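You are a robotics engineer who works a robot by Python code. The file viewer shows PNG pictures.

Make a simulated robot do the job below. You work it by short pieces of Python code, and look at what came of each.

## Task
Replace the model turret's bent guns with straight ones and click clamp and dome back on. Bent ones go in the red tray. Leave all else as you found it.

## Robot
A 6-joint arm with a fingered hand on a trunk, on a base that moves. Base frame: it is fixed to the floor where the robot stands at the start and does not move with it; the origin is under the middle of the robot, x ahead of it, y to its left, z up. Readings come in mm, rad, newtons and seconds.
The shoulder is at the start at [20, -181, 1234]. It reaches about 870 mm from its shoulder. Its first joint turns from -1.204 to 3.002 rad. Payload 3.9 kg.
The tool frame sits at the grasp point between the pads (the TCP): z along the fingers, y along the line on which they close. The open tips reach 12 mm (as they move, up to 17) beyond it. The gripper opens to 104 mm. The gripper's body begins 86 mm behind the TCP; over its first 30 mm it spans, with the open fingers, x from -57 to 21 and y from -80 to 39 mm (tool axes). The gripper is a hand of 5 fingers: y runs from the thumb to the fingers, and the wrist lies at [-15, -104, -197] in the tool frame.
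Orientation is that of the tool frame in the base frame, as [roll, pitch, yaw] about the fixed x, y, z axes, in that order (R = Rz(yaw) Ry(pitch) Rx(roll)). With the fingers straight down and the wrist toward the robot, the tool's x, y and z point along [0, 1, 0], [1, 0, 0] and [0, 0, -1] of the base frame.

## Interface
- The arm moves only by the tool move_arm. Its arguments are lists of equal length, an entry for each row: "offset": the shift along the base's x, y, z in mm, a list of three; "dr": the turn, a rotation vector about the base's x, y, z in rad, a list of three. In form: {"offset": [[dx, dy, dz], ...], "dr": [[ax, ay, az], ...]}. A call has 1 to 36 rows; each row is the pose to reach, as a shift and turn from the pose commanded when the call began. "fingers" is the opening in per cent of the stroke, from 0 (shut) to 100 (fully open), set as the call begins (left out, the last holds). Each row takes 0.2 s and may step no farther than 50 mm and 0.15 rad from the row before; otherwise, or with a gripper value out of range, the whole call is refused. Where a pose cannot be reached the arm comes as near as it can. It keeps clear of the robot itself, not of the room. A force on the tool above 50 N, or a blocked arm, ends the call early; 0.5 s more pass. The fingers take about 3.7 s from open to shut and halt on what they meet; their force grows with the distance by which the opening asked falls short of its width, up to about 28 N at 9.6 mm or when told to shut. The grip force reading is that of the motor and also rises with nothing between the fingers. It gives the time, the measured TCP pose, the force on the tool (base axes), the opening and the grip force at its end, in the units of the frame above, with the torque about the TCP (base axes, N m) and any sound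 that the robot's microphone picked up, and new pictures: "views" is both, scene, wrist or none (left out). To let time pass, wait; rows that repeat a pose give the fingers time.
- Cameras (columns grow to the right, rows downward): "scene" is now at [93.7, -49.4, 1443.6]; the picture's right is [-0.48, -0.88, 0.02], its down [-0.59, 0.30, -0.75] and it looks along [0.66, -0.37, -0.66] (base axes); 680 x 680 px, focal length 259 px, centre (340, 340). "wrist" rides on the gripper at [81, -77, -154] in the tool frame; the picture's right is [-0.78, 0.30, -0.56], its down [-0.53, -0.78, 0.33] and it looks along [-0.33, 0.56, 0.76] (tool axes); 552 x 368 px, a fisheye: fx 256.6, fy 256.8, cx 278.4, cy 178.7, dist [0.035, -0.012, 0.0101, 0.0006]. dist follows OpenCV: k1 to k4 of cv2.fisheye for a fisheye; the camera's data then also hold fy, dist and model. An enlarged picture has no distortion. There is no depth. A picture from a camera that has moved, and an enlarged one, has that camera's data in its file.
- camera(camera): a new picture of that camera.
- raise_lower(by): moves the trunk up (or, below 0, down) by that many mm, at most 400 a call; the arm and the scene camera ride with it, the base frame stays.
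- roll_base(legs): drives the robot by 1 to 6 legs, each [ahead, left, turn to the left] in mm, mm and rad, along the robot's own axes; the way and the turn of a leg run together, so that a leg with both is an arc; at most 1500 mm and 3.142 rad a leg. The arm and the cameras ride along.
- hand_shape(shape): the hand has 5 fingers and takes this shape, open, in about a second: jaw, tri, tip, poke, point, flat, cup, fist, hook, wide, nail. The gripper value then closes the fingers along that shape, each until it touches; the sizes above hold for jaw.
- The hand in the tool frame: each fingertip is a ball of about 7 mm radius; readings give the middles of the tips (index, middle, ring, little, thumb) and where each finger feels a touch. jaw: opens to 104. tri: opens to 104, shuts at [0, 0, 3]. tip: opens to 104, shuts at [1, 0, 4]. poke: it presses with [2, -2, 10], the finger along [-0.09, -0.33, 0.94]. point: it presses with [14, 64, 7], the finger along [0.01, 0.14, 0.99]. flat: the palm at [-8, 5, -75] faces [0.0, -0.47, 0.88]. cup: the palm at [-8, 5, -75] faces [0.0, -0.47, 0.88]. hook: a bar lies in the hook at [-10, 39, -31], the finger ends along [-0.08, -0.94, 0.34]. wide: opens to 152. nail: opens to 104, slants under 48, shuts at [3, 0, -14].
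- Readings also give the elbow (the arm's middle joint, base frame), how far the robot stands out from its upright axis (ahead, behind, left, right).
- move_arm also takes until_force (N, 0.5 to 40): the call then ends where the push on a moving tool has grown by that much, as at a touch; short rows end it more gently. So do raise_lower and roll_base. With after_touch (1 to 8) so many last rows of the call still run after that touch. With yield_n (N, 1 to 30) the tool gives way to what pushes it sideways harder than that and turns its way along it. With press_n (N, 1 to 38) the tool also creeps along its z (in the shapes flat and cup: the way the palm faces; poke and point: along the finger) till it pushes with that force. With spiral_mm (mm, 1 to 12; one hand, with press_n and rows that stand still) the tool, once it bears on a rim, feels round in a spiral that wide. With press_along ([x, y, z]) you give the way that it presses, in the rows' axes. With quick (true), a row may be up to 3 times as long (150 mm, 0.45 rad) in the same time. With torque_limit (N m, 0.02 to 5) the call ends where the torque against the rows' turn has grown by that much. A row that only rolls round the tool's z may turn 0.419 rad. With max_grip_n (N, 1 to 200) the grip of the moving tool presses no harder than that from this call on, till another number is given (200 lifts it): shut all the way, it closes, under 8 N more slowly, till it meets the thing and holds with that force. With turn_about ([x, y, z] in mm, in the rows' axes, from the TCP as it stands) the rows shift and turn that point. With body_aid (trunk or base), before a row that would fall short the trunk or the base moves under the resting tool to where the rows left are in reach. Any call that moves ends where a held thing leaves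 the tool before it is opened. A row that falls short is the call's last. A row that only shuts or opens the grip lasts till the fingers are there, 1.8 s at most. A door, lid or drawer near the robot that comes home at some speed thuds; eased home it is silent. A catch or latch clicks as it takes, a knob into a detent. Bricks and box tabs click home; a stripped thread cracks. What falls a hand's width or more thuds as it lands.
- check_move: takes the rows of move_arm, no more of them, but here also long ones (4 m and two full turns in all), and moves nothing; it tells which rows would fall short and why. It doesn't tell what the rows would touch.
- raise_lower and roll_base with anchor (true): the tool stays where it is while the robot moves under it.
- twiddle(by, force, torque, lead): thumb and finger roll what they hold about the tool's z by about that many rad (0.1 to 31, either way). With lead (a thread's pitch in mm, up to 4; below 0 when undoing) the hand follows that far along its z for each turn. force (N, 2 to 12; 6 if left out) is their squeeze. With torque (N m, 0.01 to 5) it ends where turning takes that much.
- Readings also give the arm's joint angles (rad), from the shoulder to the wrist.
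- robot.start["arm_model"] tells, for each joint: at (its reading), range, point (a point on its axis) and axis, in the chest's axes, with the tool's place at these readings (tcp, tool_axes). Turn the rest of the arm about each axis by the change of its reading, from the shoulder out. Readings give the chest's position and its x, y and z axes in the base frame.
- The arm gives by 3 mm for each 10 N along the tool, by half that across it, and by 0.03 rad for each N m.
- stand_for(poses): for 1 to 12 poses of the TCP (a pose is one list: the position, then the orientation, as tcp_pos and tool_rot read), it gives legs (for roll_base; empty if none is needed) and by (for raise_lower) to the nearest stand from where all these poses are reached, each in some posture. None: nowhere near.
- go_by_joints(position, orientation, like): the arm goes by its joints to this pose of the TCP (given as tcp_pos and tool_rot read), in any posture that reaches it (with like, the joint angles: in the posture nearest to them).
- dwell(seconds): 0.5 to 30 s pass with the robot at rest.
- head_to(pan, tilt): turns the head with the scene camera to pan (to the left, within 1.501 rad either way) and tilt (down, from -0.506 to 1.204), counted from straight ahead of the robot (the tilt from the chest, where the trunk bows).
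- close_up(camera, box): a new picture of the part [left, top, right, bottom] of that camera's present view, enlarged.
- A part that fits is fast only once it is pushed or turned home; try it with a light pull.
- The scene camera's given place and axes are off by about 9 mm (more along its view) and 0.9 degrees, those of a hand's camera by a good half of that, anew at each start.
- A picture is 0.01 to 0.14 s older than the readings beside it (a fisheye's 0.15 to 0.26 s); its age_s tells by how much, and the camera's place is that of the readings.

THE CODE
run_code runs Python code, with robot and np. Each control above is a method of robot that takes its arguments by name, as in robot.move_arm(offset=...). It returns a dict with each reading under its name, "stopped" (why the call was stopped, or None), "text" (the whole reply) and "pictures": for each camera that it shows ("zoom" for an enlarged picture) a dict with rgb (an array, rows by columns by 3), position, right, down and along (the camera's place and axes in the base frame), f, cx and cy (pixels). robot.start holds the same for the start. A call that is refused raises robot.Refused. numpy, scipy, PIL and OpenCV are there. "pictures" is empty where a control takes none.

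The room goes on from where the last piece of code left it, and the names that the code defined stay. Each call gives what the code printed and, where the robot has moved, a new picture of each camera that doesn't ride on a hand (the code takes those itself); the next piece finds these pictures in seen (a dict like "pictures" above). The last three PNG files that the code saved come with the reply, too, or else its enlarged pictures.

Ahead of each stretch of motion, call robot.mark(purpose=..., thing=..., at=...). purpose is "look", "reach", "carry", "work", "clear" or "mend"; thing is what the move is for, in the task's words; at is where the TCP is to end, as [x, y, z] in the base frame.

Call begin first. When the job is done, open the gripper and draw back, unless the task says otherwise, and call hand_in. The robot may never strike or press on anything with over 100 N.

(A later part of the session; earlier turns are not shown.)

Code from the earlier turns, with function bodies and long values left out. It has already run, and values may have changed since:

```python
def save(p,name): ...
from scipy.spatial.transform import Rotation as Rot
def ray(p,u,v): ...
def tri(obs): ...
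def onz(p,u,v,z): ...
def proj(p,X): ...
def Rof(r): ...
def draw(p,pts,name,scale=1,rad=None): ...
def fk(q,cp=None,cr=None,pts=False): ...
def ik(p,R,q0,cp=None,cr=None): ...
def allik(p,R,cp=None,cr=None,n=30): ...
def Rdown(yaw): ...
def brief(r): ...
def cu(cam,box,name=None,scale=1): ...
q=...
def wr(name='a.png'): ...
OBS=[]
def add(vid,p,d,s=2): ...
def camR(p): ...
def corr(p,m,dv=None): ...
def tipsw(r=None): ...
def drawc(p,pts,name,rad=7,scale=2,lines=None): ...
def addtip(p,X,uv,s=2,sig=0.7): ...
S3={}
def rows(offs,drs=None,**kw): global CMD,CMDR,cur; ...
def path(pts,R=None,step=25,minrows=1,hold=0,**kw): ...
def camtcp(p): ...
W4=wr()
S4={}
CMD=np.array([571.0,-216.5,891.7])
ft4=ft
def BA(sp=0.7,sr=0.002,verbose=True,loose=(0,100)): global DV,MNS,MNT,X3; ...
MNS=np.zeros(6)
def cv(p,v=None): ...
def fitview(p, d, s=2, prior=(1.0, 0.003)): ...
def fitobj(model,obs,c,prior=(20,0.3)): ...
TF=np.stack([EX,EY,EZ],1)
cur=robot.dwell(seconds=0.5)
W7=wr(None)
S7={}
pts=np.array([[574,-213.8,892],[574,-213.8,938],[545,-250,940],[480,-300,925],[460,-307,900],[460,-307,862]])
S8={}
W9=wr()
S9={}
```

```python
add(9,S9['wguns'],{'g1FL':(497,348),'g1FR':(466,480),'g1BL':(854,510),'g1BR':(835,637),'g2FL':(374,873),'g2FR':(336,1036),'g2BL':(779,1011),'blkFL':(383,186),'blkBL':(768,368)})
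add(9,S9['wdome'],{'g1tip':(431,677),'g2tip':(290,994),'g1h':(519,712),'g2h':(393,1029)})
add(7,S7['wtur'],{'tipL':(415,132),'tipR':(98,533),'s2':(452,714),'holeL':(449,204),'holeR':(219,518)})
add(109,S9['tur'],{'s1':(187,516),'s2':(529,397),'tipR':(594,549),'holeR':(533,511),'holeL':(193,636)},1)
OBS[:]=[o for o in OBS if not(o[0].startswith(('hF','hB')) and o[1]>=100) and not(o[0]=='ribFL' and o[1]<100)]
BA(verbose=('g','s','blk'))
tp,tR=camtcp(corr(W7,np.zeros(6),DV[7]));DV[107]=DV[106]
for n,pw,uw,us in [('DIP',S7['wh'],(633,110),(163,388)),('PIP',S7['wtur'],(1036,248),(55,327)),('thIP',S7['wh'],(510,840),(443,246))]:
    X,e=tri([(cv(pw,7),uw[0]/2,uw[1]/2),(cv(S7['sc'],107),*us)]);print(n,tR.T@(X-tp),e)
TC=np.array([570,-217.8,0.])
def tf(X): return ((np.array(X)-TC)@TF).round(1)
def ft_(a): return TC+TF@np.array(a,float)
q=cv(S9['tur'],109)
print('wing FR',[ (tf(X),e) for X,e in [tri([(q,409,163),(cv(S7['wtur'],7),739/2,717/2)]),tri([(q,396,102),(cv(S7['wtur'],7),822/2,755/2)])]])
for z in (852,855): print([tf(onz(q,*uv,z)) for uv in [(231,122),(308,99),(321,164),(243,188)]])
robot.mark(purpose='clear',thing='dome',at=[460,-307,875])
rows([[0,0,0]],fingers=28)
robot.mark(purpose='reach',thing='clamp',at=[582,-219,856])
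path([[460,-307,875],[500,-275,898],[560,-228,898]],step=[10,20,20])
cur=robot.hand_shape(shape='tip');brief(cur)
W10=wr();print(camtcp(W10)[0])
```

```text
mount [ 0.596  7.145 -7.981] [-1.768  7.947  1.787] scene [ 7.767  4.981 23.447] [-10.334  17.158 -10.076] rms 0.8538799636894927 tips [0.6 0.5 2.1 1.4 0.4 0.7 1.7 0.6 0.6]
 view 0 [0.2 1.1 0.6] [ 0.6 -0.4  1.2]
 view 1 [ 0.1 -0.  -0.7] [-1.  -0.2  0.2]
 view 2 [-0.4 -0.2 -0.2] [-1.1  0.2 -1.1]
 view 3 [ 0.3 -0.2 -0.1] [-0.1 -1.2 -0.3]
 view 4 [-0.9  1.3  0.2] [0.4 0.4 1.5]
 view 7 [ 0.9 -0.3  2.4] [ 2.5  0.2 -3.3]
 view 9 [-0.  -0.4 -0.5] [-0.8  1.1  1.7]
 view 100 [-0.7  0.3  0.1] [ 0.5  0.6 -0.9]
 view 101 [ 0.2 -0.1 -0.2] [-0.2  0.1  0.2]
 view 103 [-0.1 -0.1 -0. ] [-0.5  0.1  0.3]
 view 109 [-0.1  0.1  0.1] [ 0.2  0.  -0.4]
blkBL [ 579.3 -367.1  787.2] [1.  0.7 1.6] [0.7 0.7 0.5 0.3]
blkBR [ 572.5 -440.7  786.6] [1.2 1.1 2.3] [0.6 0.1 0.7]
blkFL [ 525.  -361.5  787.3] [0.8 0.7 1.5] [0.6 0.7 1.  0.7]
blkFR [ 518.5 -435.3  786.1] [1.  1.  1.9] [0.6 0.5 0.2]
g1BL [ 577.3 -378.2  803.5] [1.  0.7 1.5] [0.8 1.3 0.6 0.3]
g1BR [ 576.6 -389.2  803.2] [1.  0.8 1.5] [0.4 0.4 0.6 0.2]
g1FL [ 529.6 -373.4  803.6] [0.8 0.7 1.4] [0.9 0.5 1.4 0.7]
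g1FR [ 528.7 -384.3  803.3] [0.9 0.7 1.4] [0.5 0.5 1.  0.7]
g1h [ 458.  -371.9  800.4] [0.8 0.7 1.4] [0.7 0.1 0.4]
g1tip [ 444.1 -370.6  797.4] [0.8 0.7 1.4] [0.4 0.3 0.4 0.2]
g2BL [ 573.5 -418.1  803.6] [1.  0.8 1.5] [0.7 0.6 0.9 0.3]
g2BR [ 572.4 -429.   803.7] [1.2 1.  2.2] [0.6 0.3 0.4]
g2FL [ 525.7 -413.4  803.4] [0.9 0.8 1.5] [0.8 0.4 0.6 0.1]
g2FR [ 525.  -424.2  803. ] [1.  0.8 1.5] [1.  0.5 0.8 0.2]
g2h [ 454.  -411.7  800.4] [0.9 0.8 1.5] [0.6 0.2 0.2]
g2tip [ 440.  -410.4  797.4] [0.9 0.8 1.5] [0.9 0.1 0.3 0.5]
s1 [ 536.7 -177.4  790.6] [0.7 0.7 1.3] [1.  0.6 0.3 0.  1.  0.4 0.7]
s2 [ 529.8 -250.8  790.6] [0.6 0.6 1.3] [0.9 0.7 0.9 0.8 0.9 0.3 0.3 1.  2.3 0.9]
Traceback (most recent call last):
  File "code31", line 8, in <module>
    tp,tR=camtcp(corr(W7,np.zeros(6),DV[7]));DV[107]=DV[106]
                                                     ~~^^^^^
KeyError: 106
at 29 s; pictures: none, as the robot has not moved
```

```python
for n,pw,uw,us in [('DIP',S7['wh'],(633,110),(163,388)),('PIP',S7['wtur'],(1036,248),(55,327)),('thIP',S7['wh'],(510,840),(443,246))]:
    X,e=tri([(cv(pw,7),uw[0]/2,uw[1]/2),(cv(S7['sc'],103),*us)]);print(n,tR.T@(X-tp),e)
TC=np.array([570,-217.5,0.])
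def tf(X): return ((np.array(X)-TC)@TF).round(1)
def ft_(a): return TC+TF@np.array(a,float)
q=cv(S9['tur'],109)
print('wing FR',[ (tf(X),e) for X,e in [tri([(q,409,163),(cv(S7['wtur'],7),739/2,717/2)]),tri([(q,396,102),(cv(S7['wtur'],7),822/2,755/2)])]])
for z in (852,855): print([tf(onz(q,*uv,z)) for uv in [(231,122),(308,99),(321,164),(243,188)]])
robot.mark(purpose='clear',thing='dome',at=[460,-307,875])
rows([[0,0,0]],fingers=28)
robot.mark(purpose='reach',thing='clamp',at=[582,-219,856])
path([[460,-307,875],[500,-275,898],[560,-228,898]],step=[10,20,20])
cur=robot.hand_shape(shape='tip');brief(cur)
W10=wr();print(camtcp(W10)[0])
```

```text
DIP [15.386 17.562 -7.244] [0.7, 0.7]
PIP [ 18.011  26.94  -31.596] [0.7, 0.7]
thIP [ 10.543 -24.418 -13.822] [0.4, 0.4]
wing FR [(array([  1.5, -25.1, 835.3]), [0.2, 0.2]), (array([ 19.5, -24.8, 834.6]), [0.4, 0.4])]
[array([ 14.5,   7.9, 852. ]), array([ 14.2,  -8.4, 852. ]), array([ -3.5,  -8.4, 852. ]), array([ -3.2,   7.8, 852. ])]
[array([ 12.2,   7.5, 855. ]), array([ 11.9,  -8.6, 855. ]), array([ -5.7,  -8.6, 855. ]), array([ -5.4,   7.5, 855. ])]
{'stopped': None, 'time': 30.8, 'tcp_pos': [460.0, -307.0, 847.5], 'tool_rot': [-3.14, 0.002, 3.047], 'wrist_force': [-0.1, -0.6, -0.2], 'wrist_torque': [-0.02, 0.01, 0.0], 'finger_gap': 29.7, 'grasp_force': 0.0}
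   mean force: [0.02, 0.04, -0.15] | fingertips: [[8.0, 22.4, 3.5], [-9.6, 21.7, 4.5], [-25.1, -6.7, -56.5], [-37.1, -7.9, -64.0], [0.3, -23.1, 3.6]] | joint angles: [0.325, 0.311, 0.0, 1.593, -2.176, 1.756, 1.838] | joints allow a turn about the tool's z of: [1.047, -0.349]
   CMD [ 460.  -307.   847.3]
{'stopped': None, 'time': 33.2, 'tcp_pos': [561.0, -228.4, 897.2], 'tool_rot': [-3.138, -0.003, 3.045], 'wrist_force': [-0.6, -0.5, 0.5], 'wrist_torque': [-0.02, 0.03, -0.02], 'finger_gap': 29.7, 'grasp_force': 0.0}
   fingertips: [[8.0, 22.4, 3.5], [-9.6, 21.7, 4.5], [-24.6, -6.8, -54.4], [-37.7, -9.2, -61.8], [0.3, -23.1, 3.6]] | joint angles: [0.668, 0.066, 0.0, 1.271, -2.426, 1.792, 1.833] | joints allow a turn about the tool's z of: [0.873, -0.524]
   CMD [ 560. -228.  898.]
{'stopped': None, 'time': 34.1, 'tcp_pos': [559.4, -228.5, 897.3], 'tool_rot': [-3.141, 0.001, 3.046], 'wrist_force': [-0.7, -0.7, 1.0], 'wrist_torque': [0.0, 0.0, 0.01], 'finger_gap': 98.5, 'grasp_force': 0.1}
   fingertips: [[1.1, 57.8, 2.6], [-9.7, -3.3, -43.0], [-24.6, -6.8, -54.4], [-37.7, -9.2, -61.8], [0.1, -59.6, 2.1]] | joint angles: [0.667, 0.068, 0.0, 1.274, -2.424, 1.791, 1.833]
[ 559.287 -228.269  896.789]
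at 34 s; pictures: scene, a.png
```

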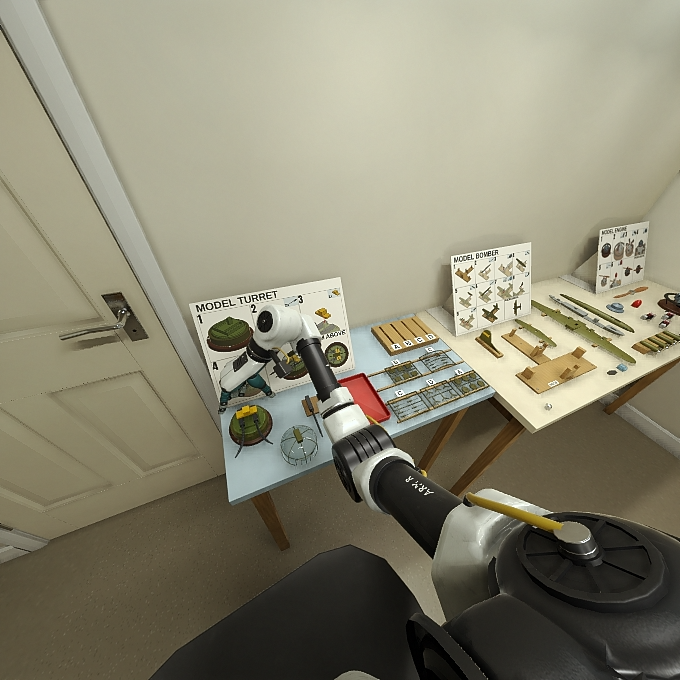

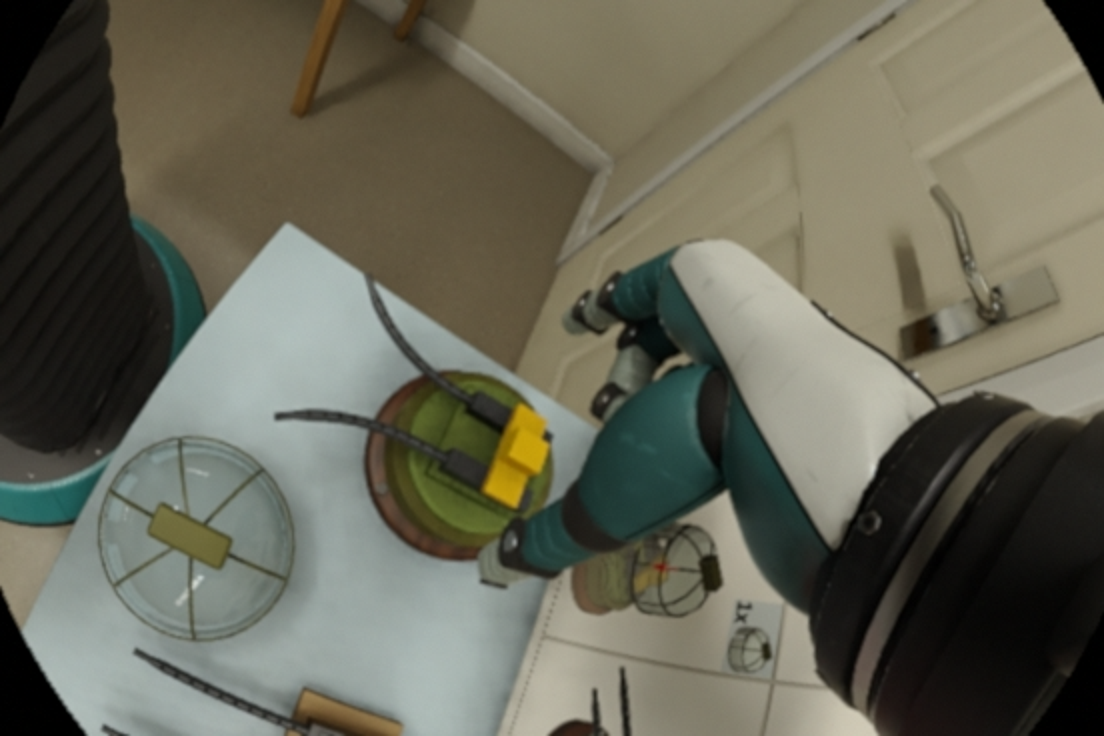

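```python
S10={}
S10['wtur']=cu('wrist',[130,128,290,288],'a.png',2)
S10['wc']=cu('wrist',[205,183,285,263],'b.png',2)
S10['tur']=cu('scene',[230,400,270,440],'c.png',2)
S10['wdome']=cu('wrist',[45,212,155,325])
S10['dome']=cu('scene',[272,417,327,472])
```

```text
at 34 s; pictures: a.png, b.png, c.png
```

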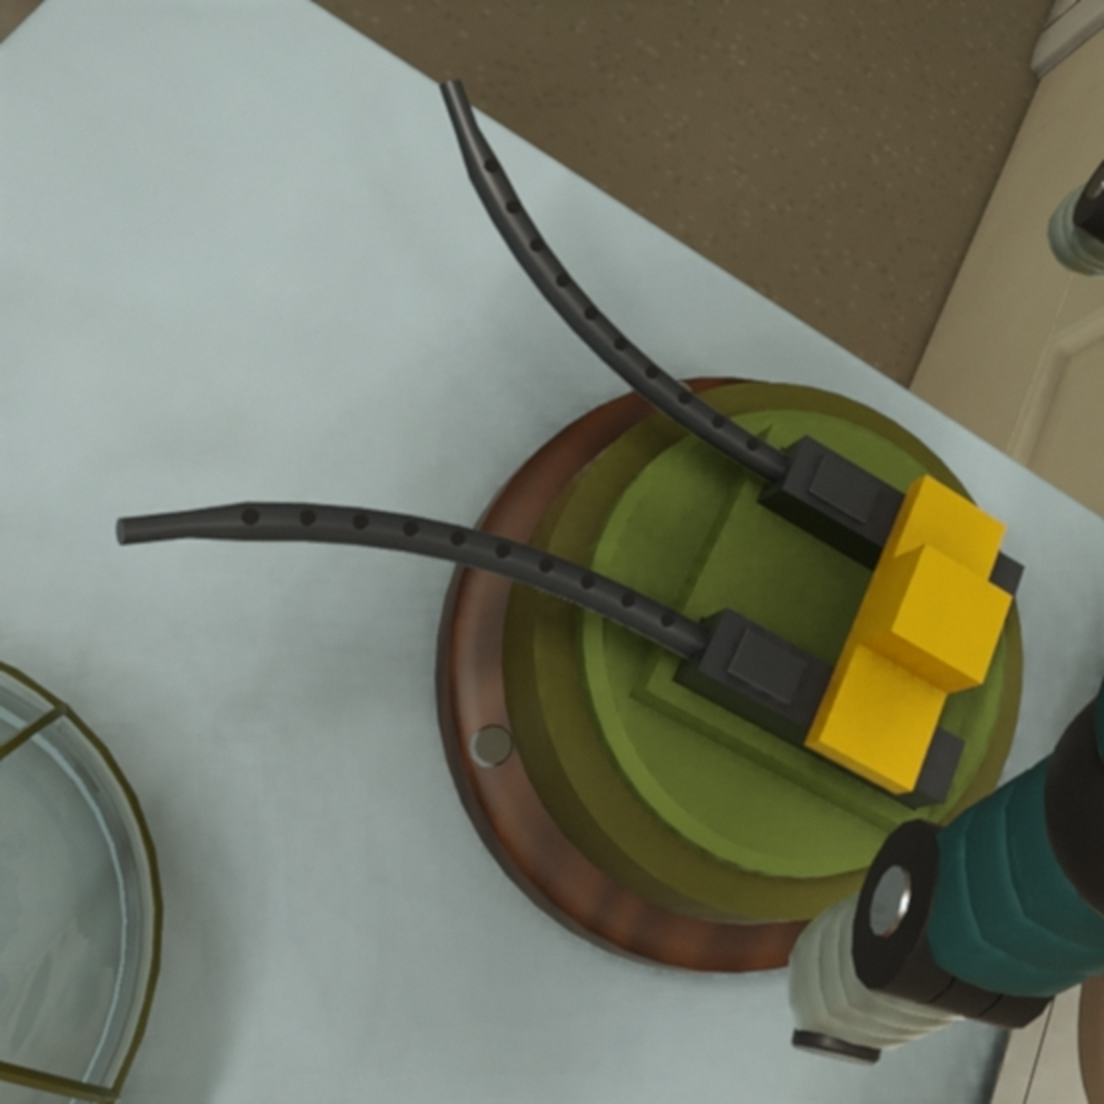

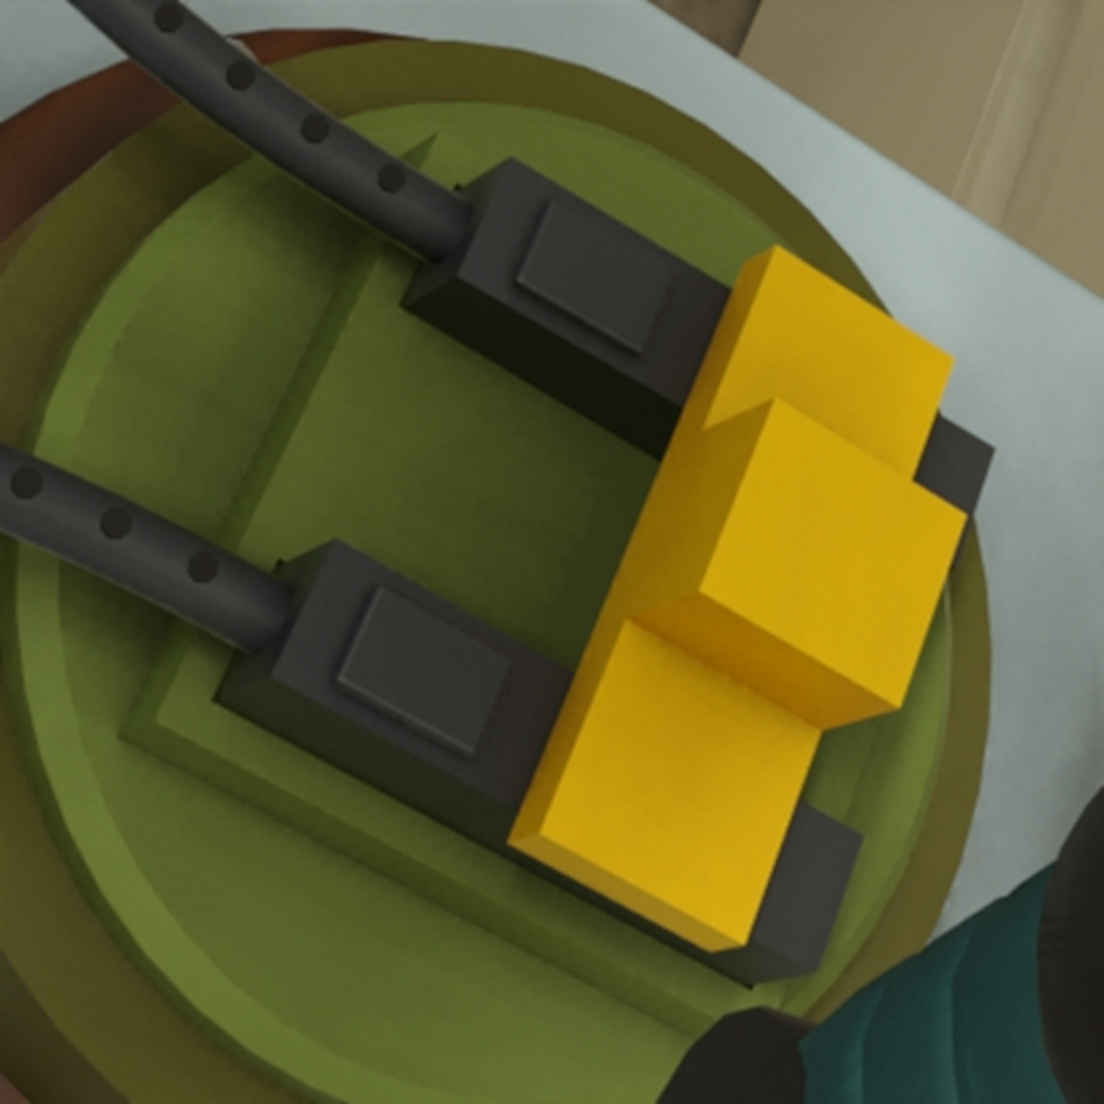

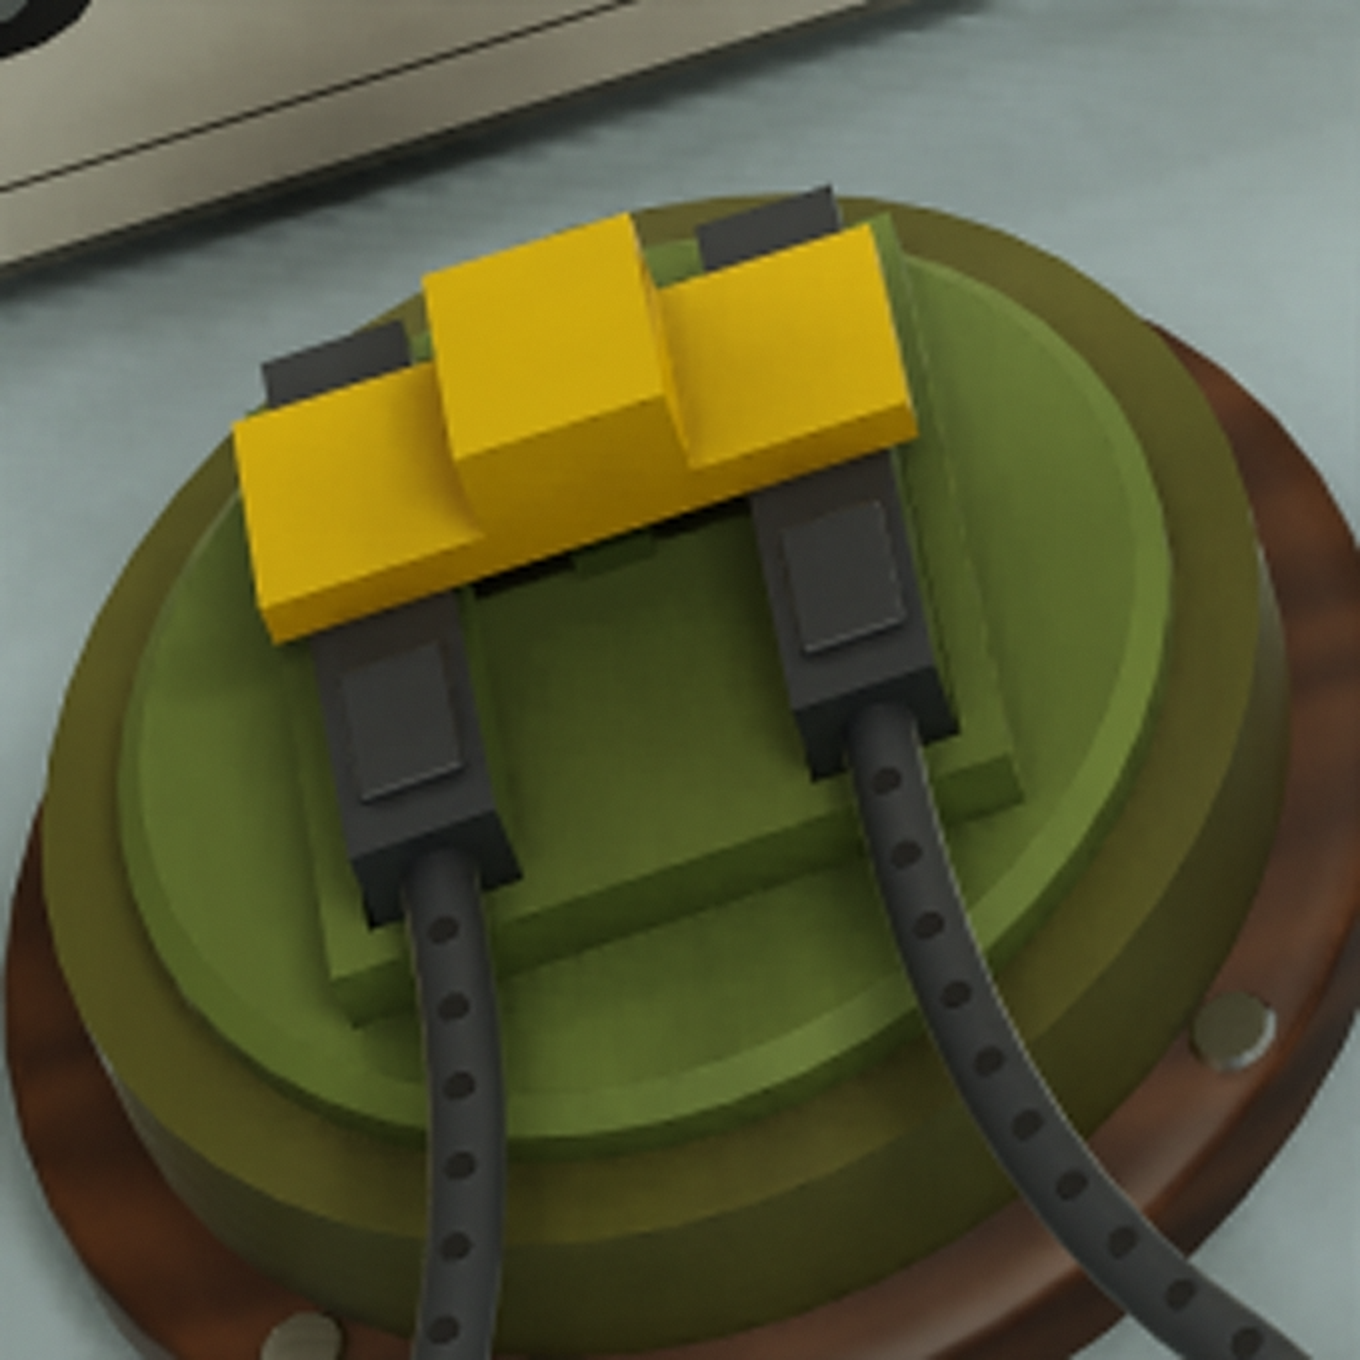

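```python
add(10,S10['wtur'],{'tipL':(450,83),'tipR':(121,531),'s2':(491,745),'holeL':(491,165),'holeR':(250,516)})
add(10,S10['wc'],{'kFL':(775,398),'kFR':(699,591),'kBR':(899,707),'kBL':(967,516),'wFL':(777,245),'wBL':(954,359),'wFR':(542,835),'wBR':(747,944),'wFRb':(508,842),'kFRb':(631,618),
 'LFL':(512,156),'LFR':(455,275),'LBL':(995,449),'RFL':(334,539),'RFR':(271,677),'RBL':(863,836),'RBR':(819,968),'pFR':(157,721),'pFRb':(119,738),'hl10':(391,178),'hr10':(202,567),'hl9':(315,128),'hr9':(116,523),'qRFR':(214,701),'qLFR':(401,304)})
add(109,S10['tur'],{'kFL':(456,458),'kFR':(661,395),'kBR':(629,212),'kBL':(423,276),'wFL':(260,609),'wBL':(233,425),'wFR':(909,403),'wBR':(870,224),'wFRb':(917,437),'kFRb':(691,470),
 'LFL':(351,859),'LFR':(494,810),'LBL':(262,365),'RFL':(794,711),'RFR':(935,665),'RBL':(695,226),'RBR':(831,184),'pFR':(1013,751),'pFRb':(1023,799),'hl10':(442,929),'hr10':(886,780),'hl9':(453,1006),'hr9':(906,854),'qRFR':(959,731),'qLFR':(523,877),'s2':(1234,1027)})
BA(verbose=False)
for k in X3:
    if k[0] in 'kwLRpqs' or k[:2] in('hl','hr'): print(k,tf(X3[k]))
print(camtcp(corr(W10,np.zeros(6),DV[10]))[0],CMD)
```

```text
mount [ 0.543  7.45  -7.937] [-0.507  8.179  2.164] scene [ 9.652  6.35  22.629] [-8.391 15.135 -8.988] rms 0.7963439826601006 tips [0.6 0.5 2.1 1.3 0.4 0.8 1.7 0.4 0.5]
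 view 0 [-0.3  1.2  0.4] [ 0.1 -0.6  1.6]
 view 1 [-0.  -0.1 -0.8] [-1.2  0.1  0.5]
 view 2 [-0.5 -0.2 -0.3] [-1.7 -0.3 -0.7]
 view 3 [ 0.3 -0.2 -0.4] [-0.5 -1.4  0.3]
 view 4 [-0.9  1.3 -0.1] [-0.   0.2  2.1]
 view 7 [ 0.9 -0.3  1.8] [ 2.4 -0.  -2.8]
 view 9 [-0.1 -0.5 -0.5] [-1.  1.  2.]
 view 10 [0.3 0.3 1.1] [ 2.3  1.3 -3.2]
 view 100 [-0.7  0.5 -0.1] [ 0.1  0.7 -0.4]
 view 101 [ 0.4 -0.2 -0.3] [-0.1  0.3  0.2]
 view 103 [ 0.  -0.1 -0.1] [-0.6  0.1  0.5]
 view 109 [-0.3  0.2  0.4] [ 0.4 -0.2 -0.7]
LBL [ 27.4  23.3 830.9]
LFL [-21.5  22.7 831.6]
LFR [-21.5  11.6 831.3]
RBL [ 27.2 -11.5 830.9]
RBR [ 26.8 -22.5 831.6]
RFL [-21.6 -11.4 831.4]
RFR [-21.6 -22.4 831.1]
hl10 [-28.6  17.1 828.8]
hl9 [-35.8  17.3 829.1]
hr10 [-28.9 -16.9 828.8]
hr9 [-35.9 -17.1 828.9]
kBL [ 18.4   8.3 847.4]
kBR [ 18.1  -7.9 847.5]
kFL [ -0.2   8.2 848. ]
kFR [  0.1  -7.6 847. ]
kFRb [  0.1  -7.7 836.5]
pFR [-25.2 -26.  821.8]
pFRb [-25.1 -25.9 814.1]
qLFR [-21.8  11.6 822. ]
qRFR [-21.8 -22.6 821.5]
s1 [-36.8  36.9 790.3]
s2 [-36.9 -36.9 790.4]
wBL [ 18.4  25.5 836.3]
wBR [ 18.2 -25.  836.3]
wFL [  0.   25.6 836.7]
wFR [  0.1 -24.9 835.9]
wFRb [ -0.2 -24.9 831.1]
[ 559.589 -227.938  897.901] [ 560. -228.  898.]
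at 34 s; pictures: none, as the robot has not moved
```

```python
KN=ft_([9.7,0.2,0])
robot.mark(purpose='reach',thing='clamp',at=list(KN+[0,0,847.5]))
path([KN+[0,0,868],KN+[0,0,856]],step=[5,4],fingers=27)
path([KN+[0,0,847.3]],step=2.5,until_force=2.5)
def look(tag,wbox=(200,160,320,280),sbox=(222,390,272,440),full=(125,110,315,290)):
    global V
    V={};V['w']=cu('wrist',full,'a.png',2);V['z']=cu('wrist',wbox,'b.png',2);V['s']=cu('scene',sbox,'c.png');V['r']=cur;V['cmd']=CMD.copy();VS[tag]=V
    print('camtcp',camtcp(V['w'])[0].round(1),Rot.from_matrix(camtcp(V['w'])[1]).as_euler('xyz'))
VS={}
look(11)
```

```text
{'stopped': None, 'time': 36.8, 'tcp_pos': [581.4, -217.7, 855.8], 'tool_rot': [-3.14, 0.001, 3.046], 'wrist_force': [-0.5, -0.2, -0.1], 'wrist_torque': [-0.01, 0.01, -0.01], 'finger_gap': 28.1, 'grasp_force': 0.1}
   fingertips: [[-0.2, 20.6, 4.3], [-9.2, -3.3, -47.6], [-24.6, -6.8, -54.4], [-36.6, -8.5, -61.8], [0.1, -22.3, 2.6]] | joint angles: [0.691, 0.042, 0.0, 1.089, -2.464, 1.663, 1.735] | joints allow a turn about the tool's z of: [0.873, -0.873]
   CMD [ 579.7 -218.2  856. ]
{'stopped': "stopped in row 4: the force on the tool changed by as much as was asked; the commanded pose now lies on the row's line, as far along as the tool got", 'time': 38.0, 'tcp_pos': [580.6, -217.8, 852.1], 'tool_rot': [-3.14, -0.001, 3.046], 'wrist_force': [-0.1, -0.8, 0.3], 'wrist_torque': [-0.02, 0.01, -0.01], 'finger_gap': 28.9, 'grasp_force': 0.1}
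   fingertips: [[-0.2, 20.6, 4.3], [-9.2, -3.3, -47.6], [-24.6, -6.8, -54.4], [-36.6, -8.5, -61.8], [0.1, -22.3, 2.6]] | joint angles: [0.689, 0.044, 0.0, 1.082, -2.463, 1.656, 1.728] | joints allow a turn about the tool's z of: [0.873, -0.873] | stopped in row 4: the force on the tool changed by as much as was asked; the commanded pose now lies on the row's line, as far along as the tool got
   CMD [ 580.6 -217.8  852.1]
camtcp [ 579.5 -218.6  852. ] [-3.141 -0.001  3.044]
at 38 s; pictures: scene, a.png, b.png, c.png
```

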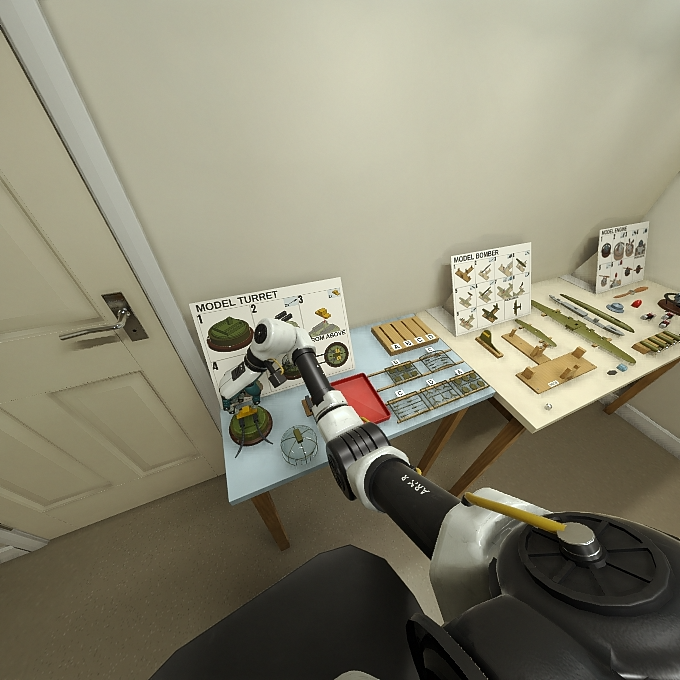

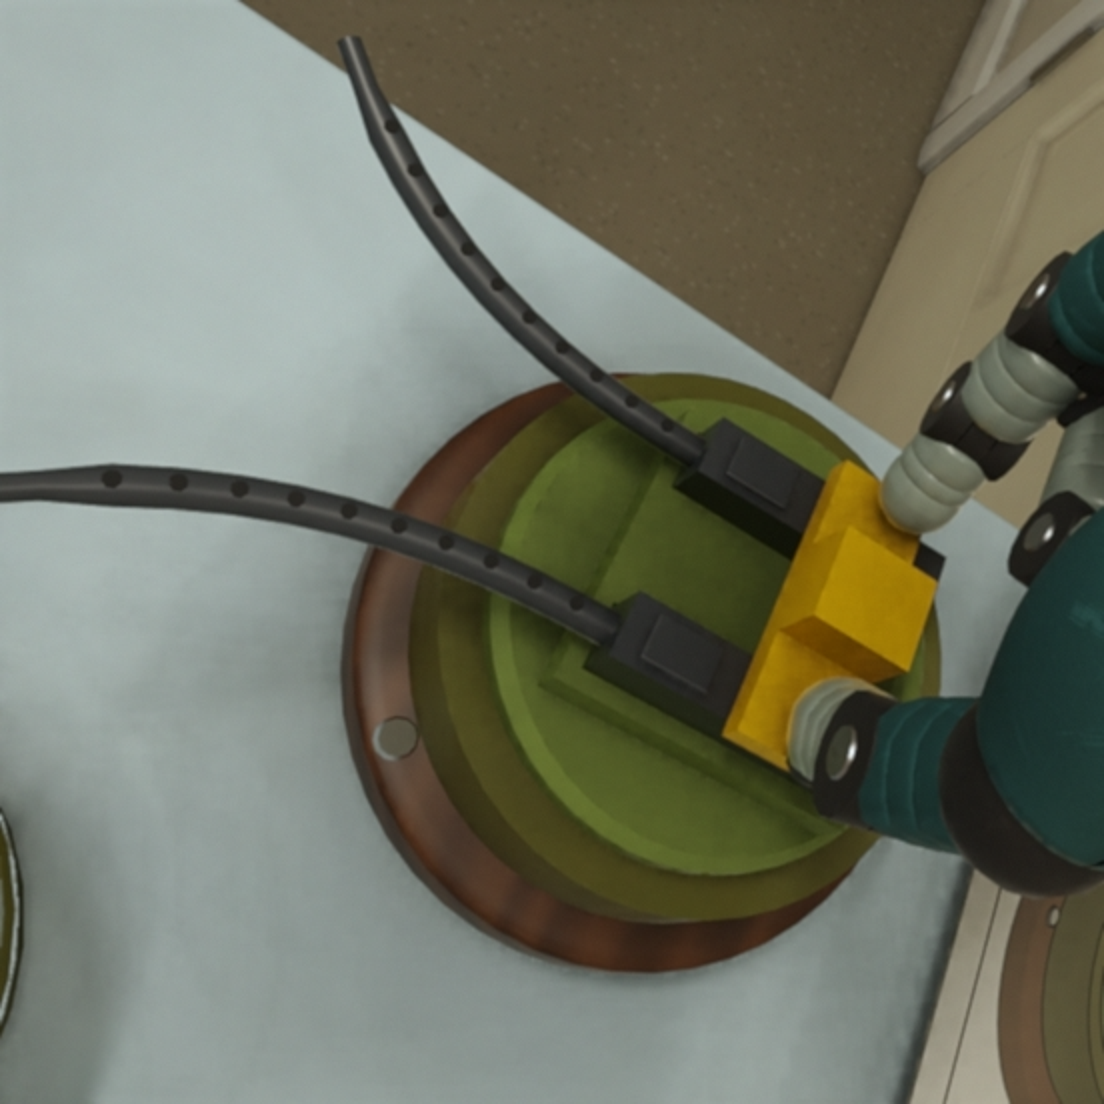

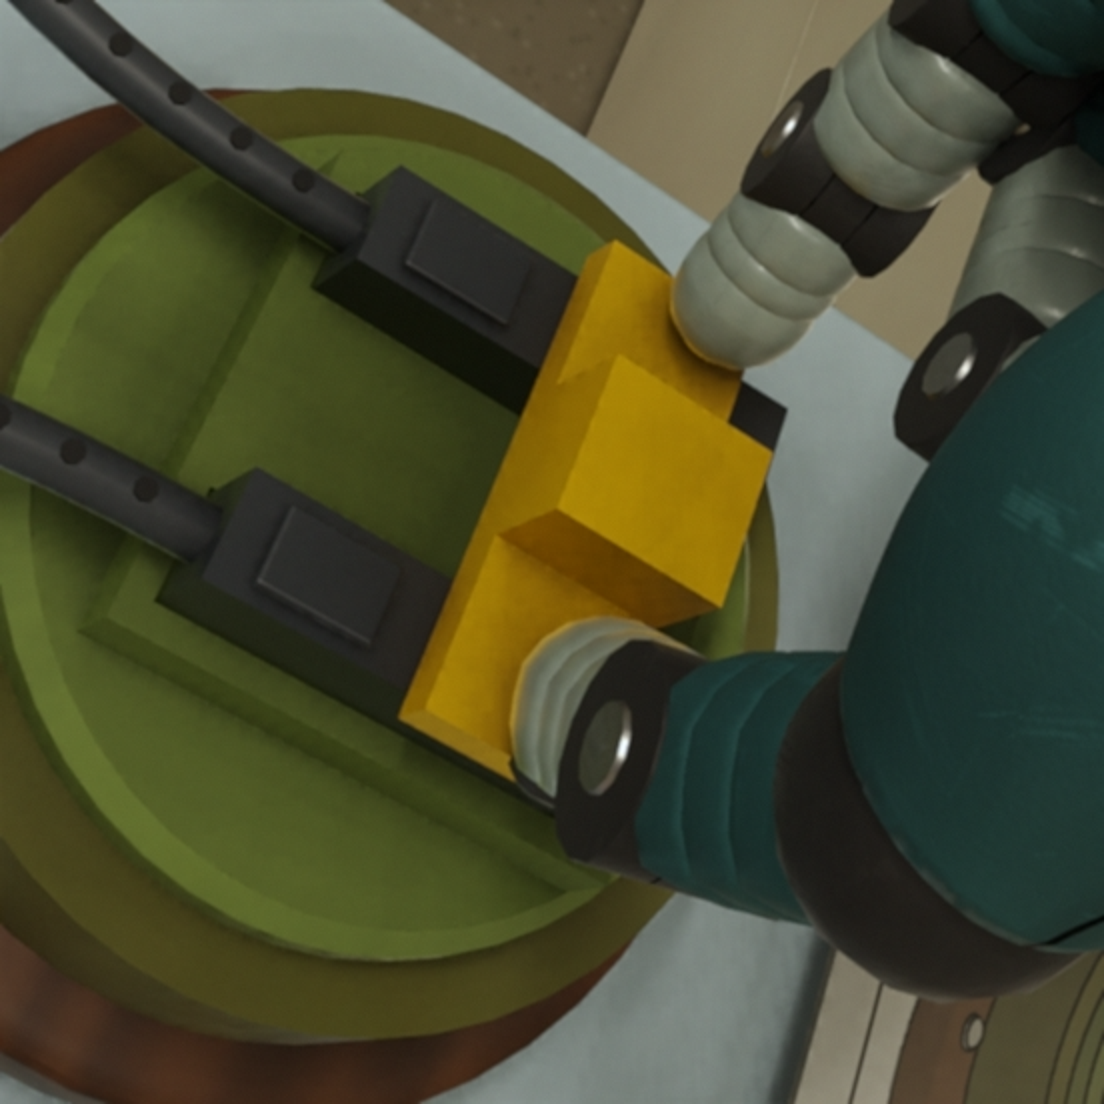

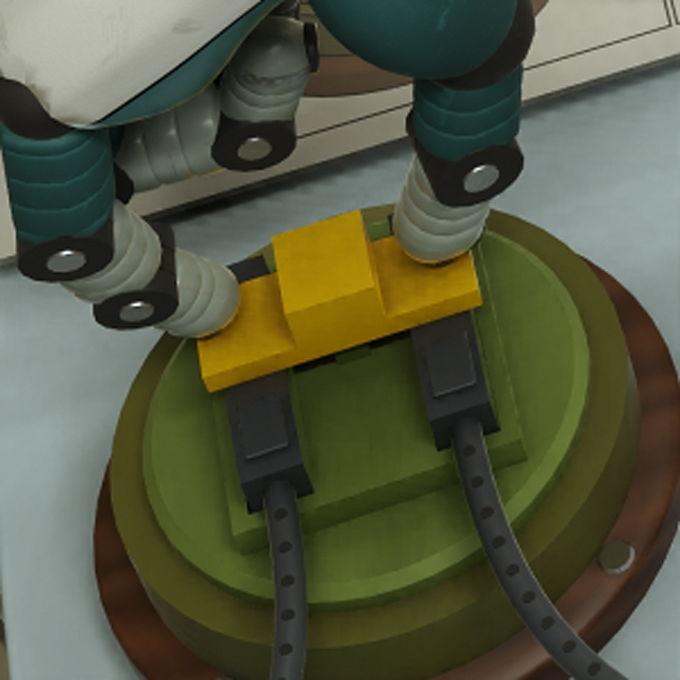

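```python
CMD[:2]=KN[:2]
add(11,V['z'],{'kFL':(618,354),'kFR':(558,509),'kBR':(721,607),'kBL':(774,453),'wFL':(616,238),'wFR':(430,711),'wFRb':(398,717),'kFRb':(498,534),'LFL':(401,166),'LFR':(358,261),'LBL':(789,409),'RFL':(258,467),'RFR':(206,580),'hl10':(303,180),'hr10':(146,488),'hl9':(240,138),'hr9':(73,451),'qRFR':(154,601),'qLFR':(311,286),'pFRb':(78,631)})
add(11,V['w'],{'tipL':(348,39),'s2':(395,738),'holeL':(391,125),'holeR':(112,478)})
BA(verbose=False)
tp,tR=camtcp(corr(V['w'],np.zeros(6),DV[11]));print(tp)
for n,uw,us in [('index',(742,297),(202,299)),('thumb',(600,712),(437,222)),('DIP',(782,128),(138,311)),('thIP',(605,747),(480,178))]:
    X,e=tri([(cv(V['z'],11),uw[0]/2,uw[1]/2),(cv(V['s'],109),*us)]);print(n,tf(X),tR.T@(X-tp),e)
print([tf(X3[k]) for k in ('kFL','kBR','wFL','wFR')])
```

```text
mount [ 0.559  7.534 -7.843] [-0.177  8.146  2.494] scene [10.129  6.777 22.682] [-7.858 14.533 -8.703] rms 0.8115660494499577 tips [0.6 0.6 2.1 1.3 0.4 0.8 1.7 0.4 0.6]
 view 0 [-0.4  1.1  0.2] [-0.1 -0.8  2.2]
 view 1 [-0.1 -0.1 -0.9] [-1.4  0.3  0.8]
 view 2 [-0.6 -0.2 -0.3] [-2.  -0.4 -0.3]
 view 3 [ 0.3 -0.2 -0.4] [-0.7 -1.6  0.8]
 view 4 [-0.9  1.3 -0.1] [-0.1  0.1  2.7]
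 view 7 [ 0.9 -0.4  1.8] [ 2.2 -0.1 -2.1]
 view 9 [-0.  -0.6 -0.4] [-1.1  0.9  2.2]
 view 10 [0.2 0.1 1.4] [ 2.2  1.2 -3.3]
 view 11 [ 0.2  0.3 -0.1] [ 0.9  0.7 -2.8]
 view 100 [-0.6  0.5 -0.3] [-0.   0.7 -0.2]
 view 101 [ 0.4 -0.2 -0.4] [-0.1  0.4  0.2]
 view 103 [ 0.  -0.1 -0.2] [-0.6  0.1  0.6]
 view 109 [-0.3  0.2  0.5] [ 0.5 -0.3 -0.9]
[ 579.762 -218.402  851.884]
index [ 11.1  22.4 845.1] [-1.159 22.377  6.769] [0.2, 0.2]
thumb [ 11.7 -20.9 844.6] [ -2.097 -20.902   7.262] [0.1, 0.1]
DIP [  2.6  31.5 858.8] [ 7.433 31.488 -6.905] [0.1, 0.1]
thIP [  3.2 -31.1 864.8] [  6.4   -31.141 -12.935] [0.2, 0.2]
[array([ -0. ,   8.2, 847.8]), array([ 18.3,  -7.9, 847.2]), array([  0.1,  25.5, 836.9]), array([  0.4, -24.8, 835.6])]
at 38 s; pictures: none, as the robot has not moved
```

```python
d=fitview(V['s'],{'kFL':(286,313),'kFR':(375,284),'kBR':(361,210),'kBL':(271,237),'s2':(616,557),'hl10':(285,515),'hr10':(470,450),'wFRb':(481,304)},1)
q=corr(V['s'],MNS,d)
for n,uw,us in [('index',(742,297),(202,299)),('thumb',(600,712),(437,222)),('DIP',(782,128),(138,311)),('thIP',(605,747),(480,178))]:
    X,e=tri([(cv(V['z'],11),uw[0]/2,uw[1]/2),(q,*us)]);print(n,tf(X),tR.T@(X-tp),e)
print(V['s']['position'],V['s']['along'],S10['tur']['position'],S10['tur']['along'],S4['sc']['position'],S3['tur']['position'])
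T=np.array(cur['fingertips'])@tR.T+tp
drawc(q,T[[0,4]],'a.png');drawc(cv(V['z'],11),T[[0,4]],'b.png')
tp4,tR4=camtcp(corr(W4,np.zeros(6),DV[4]));drawc(cv(S4['sc'],103),(np.array(ft4)@tR4.T+tp4)[[0,1,4]],'c.png')
```

```text
view corr [-0.1  0.1  0.2] [ 0.4 -0.3 -0.4] [0.  1.1 0.5 0.7 0.9 1.6 0.3 1.1]
index [ 11.2  22.5 845. ] [-1.246 22.487  6.917] [0.1, 0.1]
thumb [ 11.9 -20.8 844.4] [ -2.239 -20.787   7.482] [0.2, 0.2]
DIP [  2.7  31.6 858.7] [ 7.366 31.589 -6.786] [0.1, 0.1]
thIP [  3.3 -31.  864.6] [  6.253 -31.028 -12.711] [0.2, 0.2]
[ 133.7 -216.5 1448.8] [ 0.656 -0.367 -0.659] [ 133.5 -216.6 1448.9] [ 0.656 -0.367 -0.659] [ 133.6 -216.6 1448.9] [ 133.5 -216.4 1448.8]
at 38 s; pictures: a.png, b.png, c.png
```

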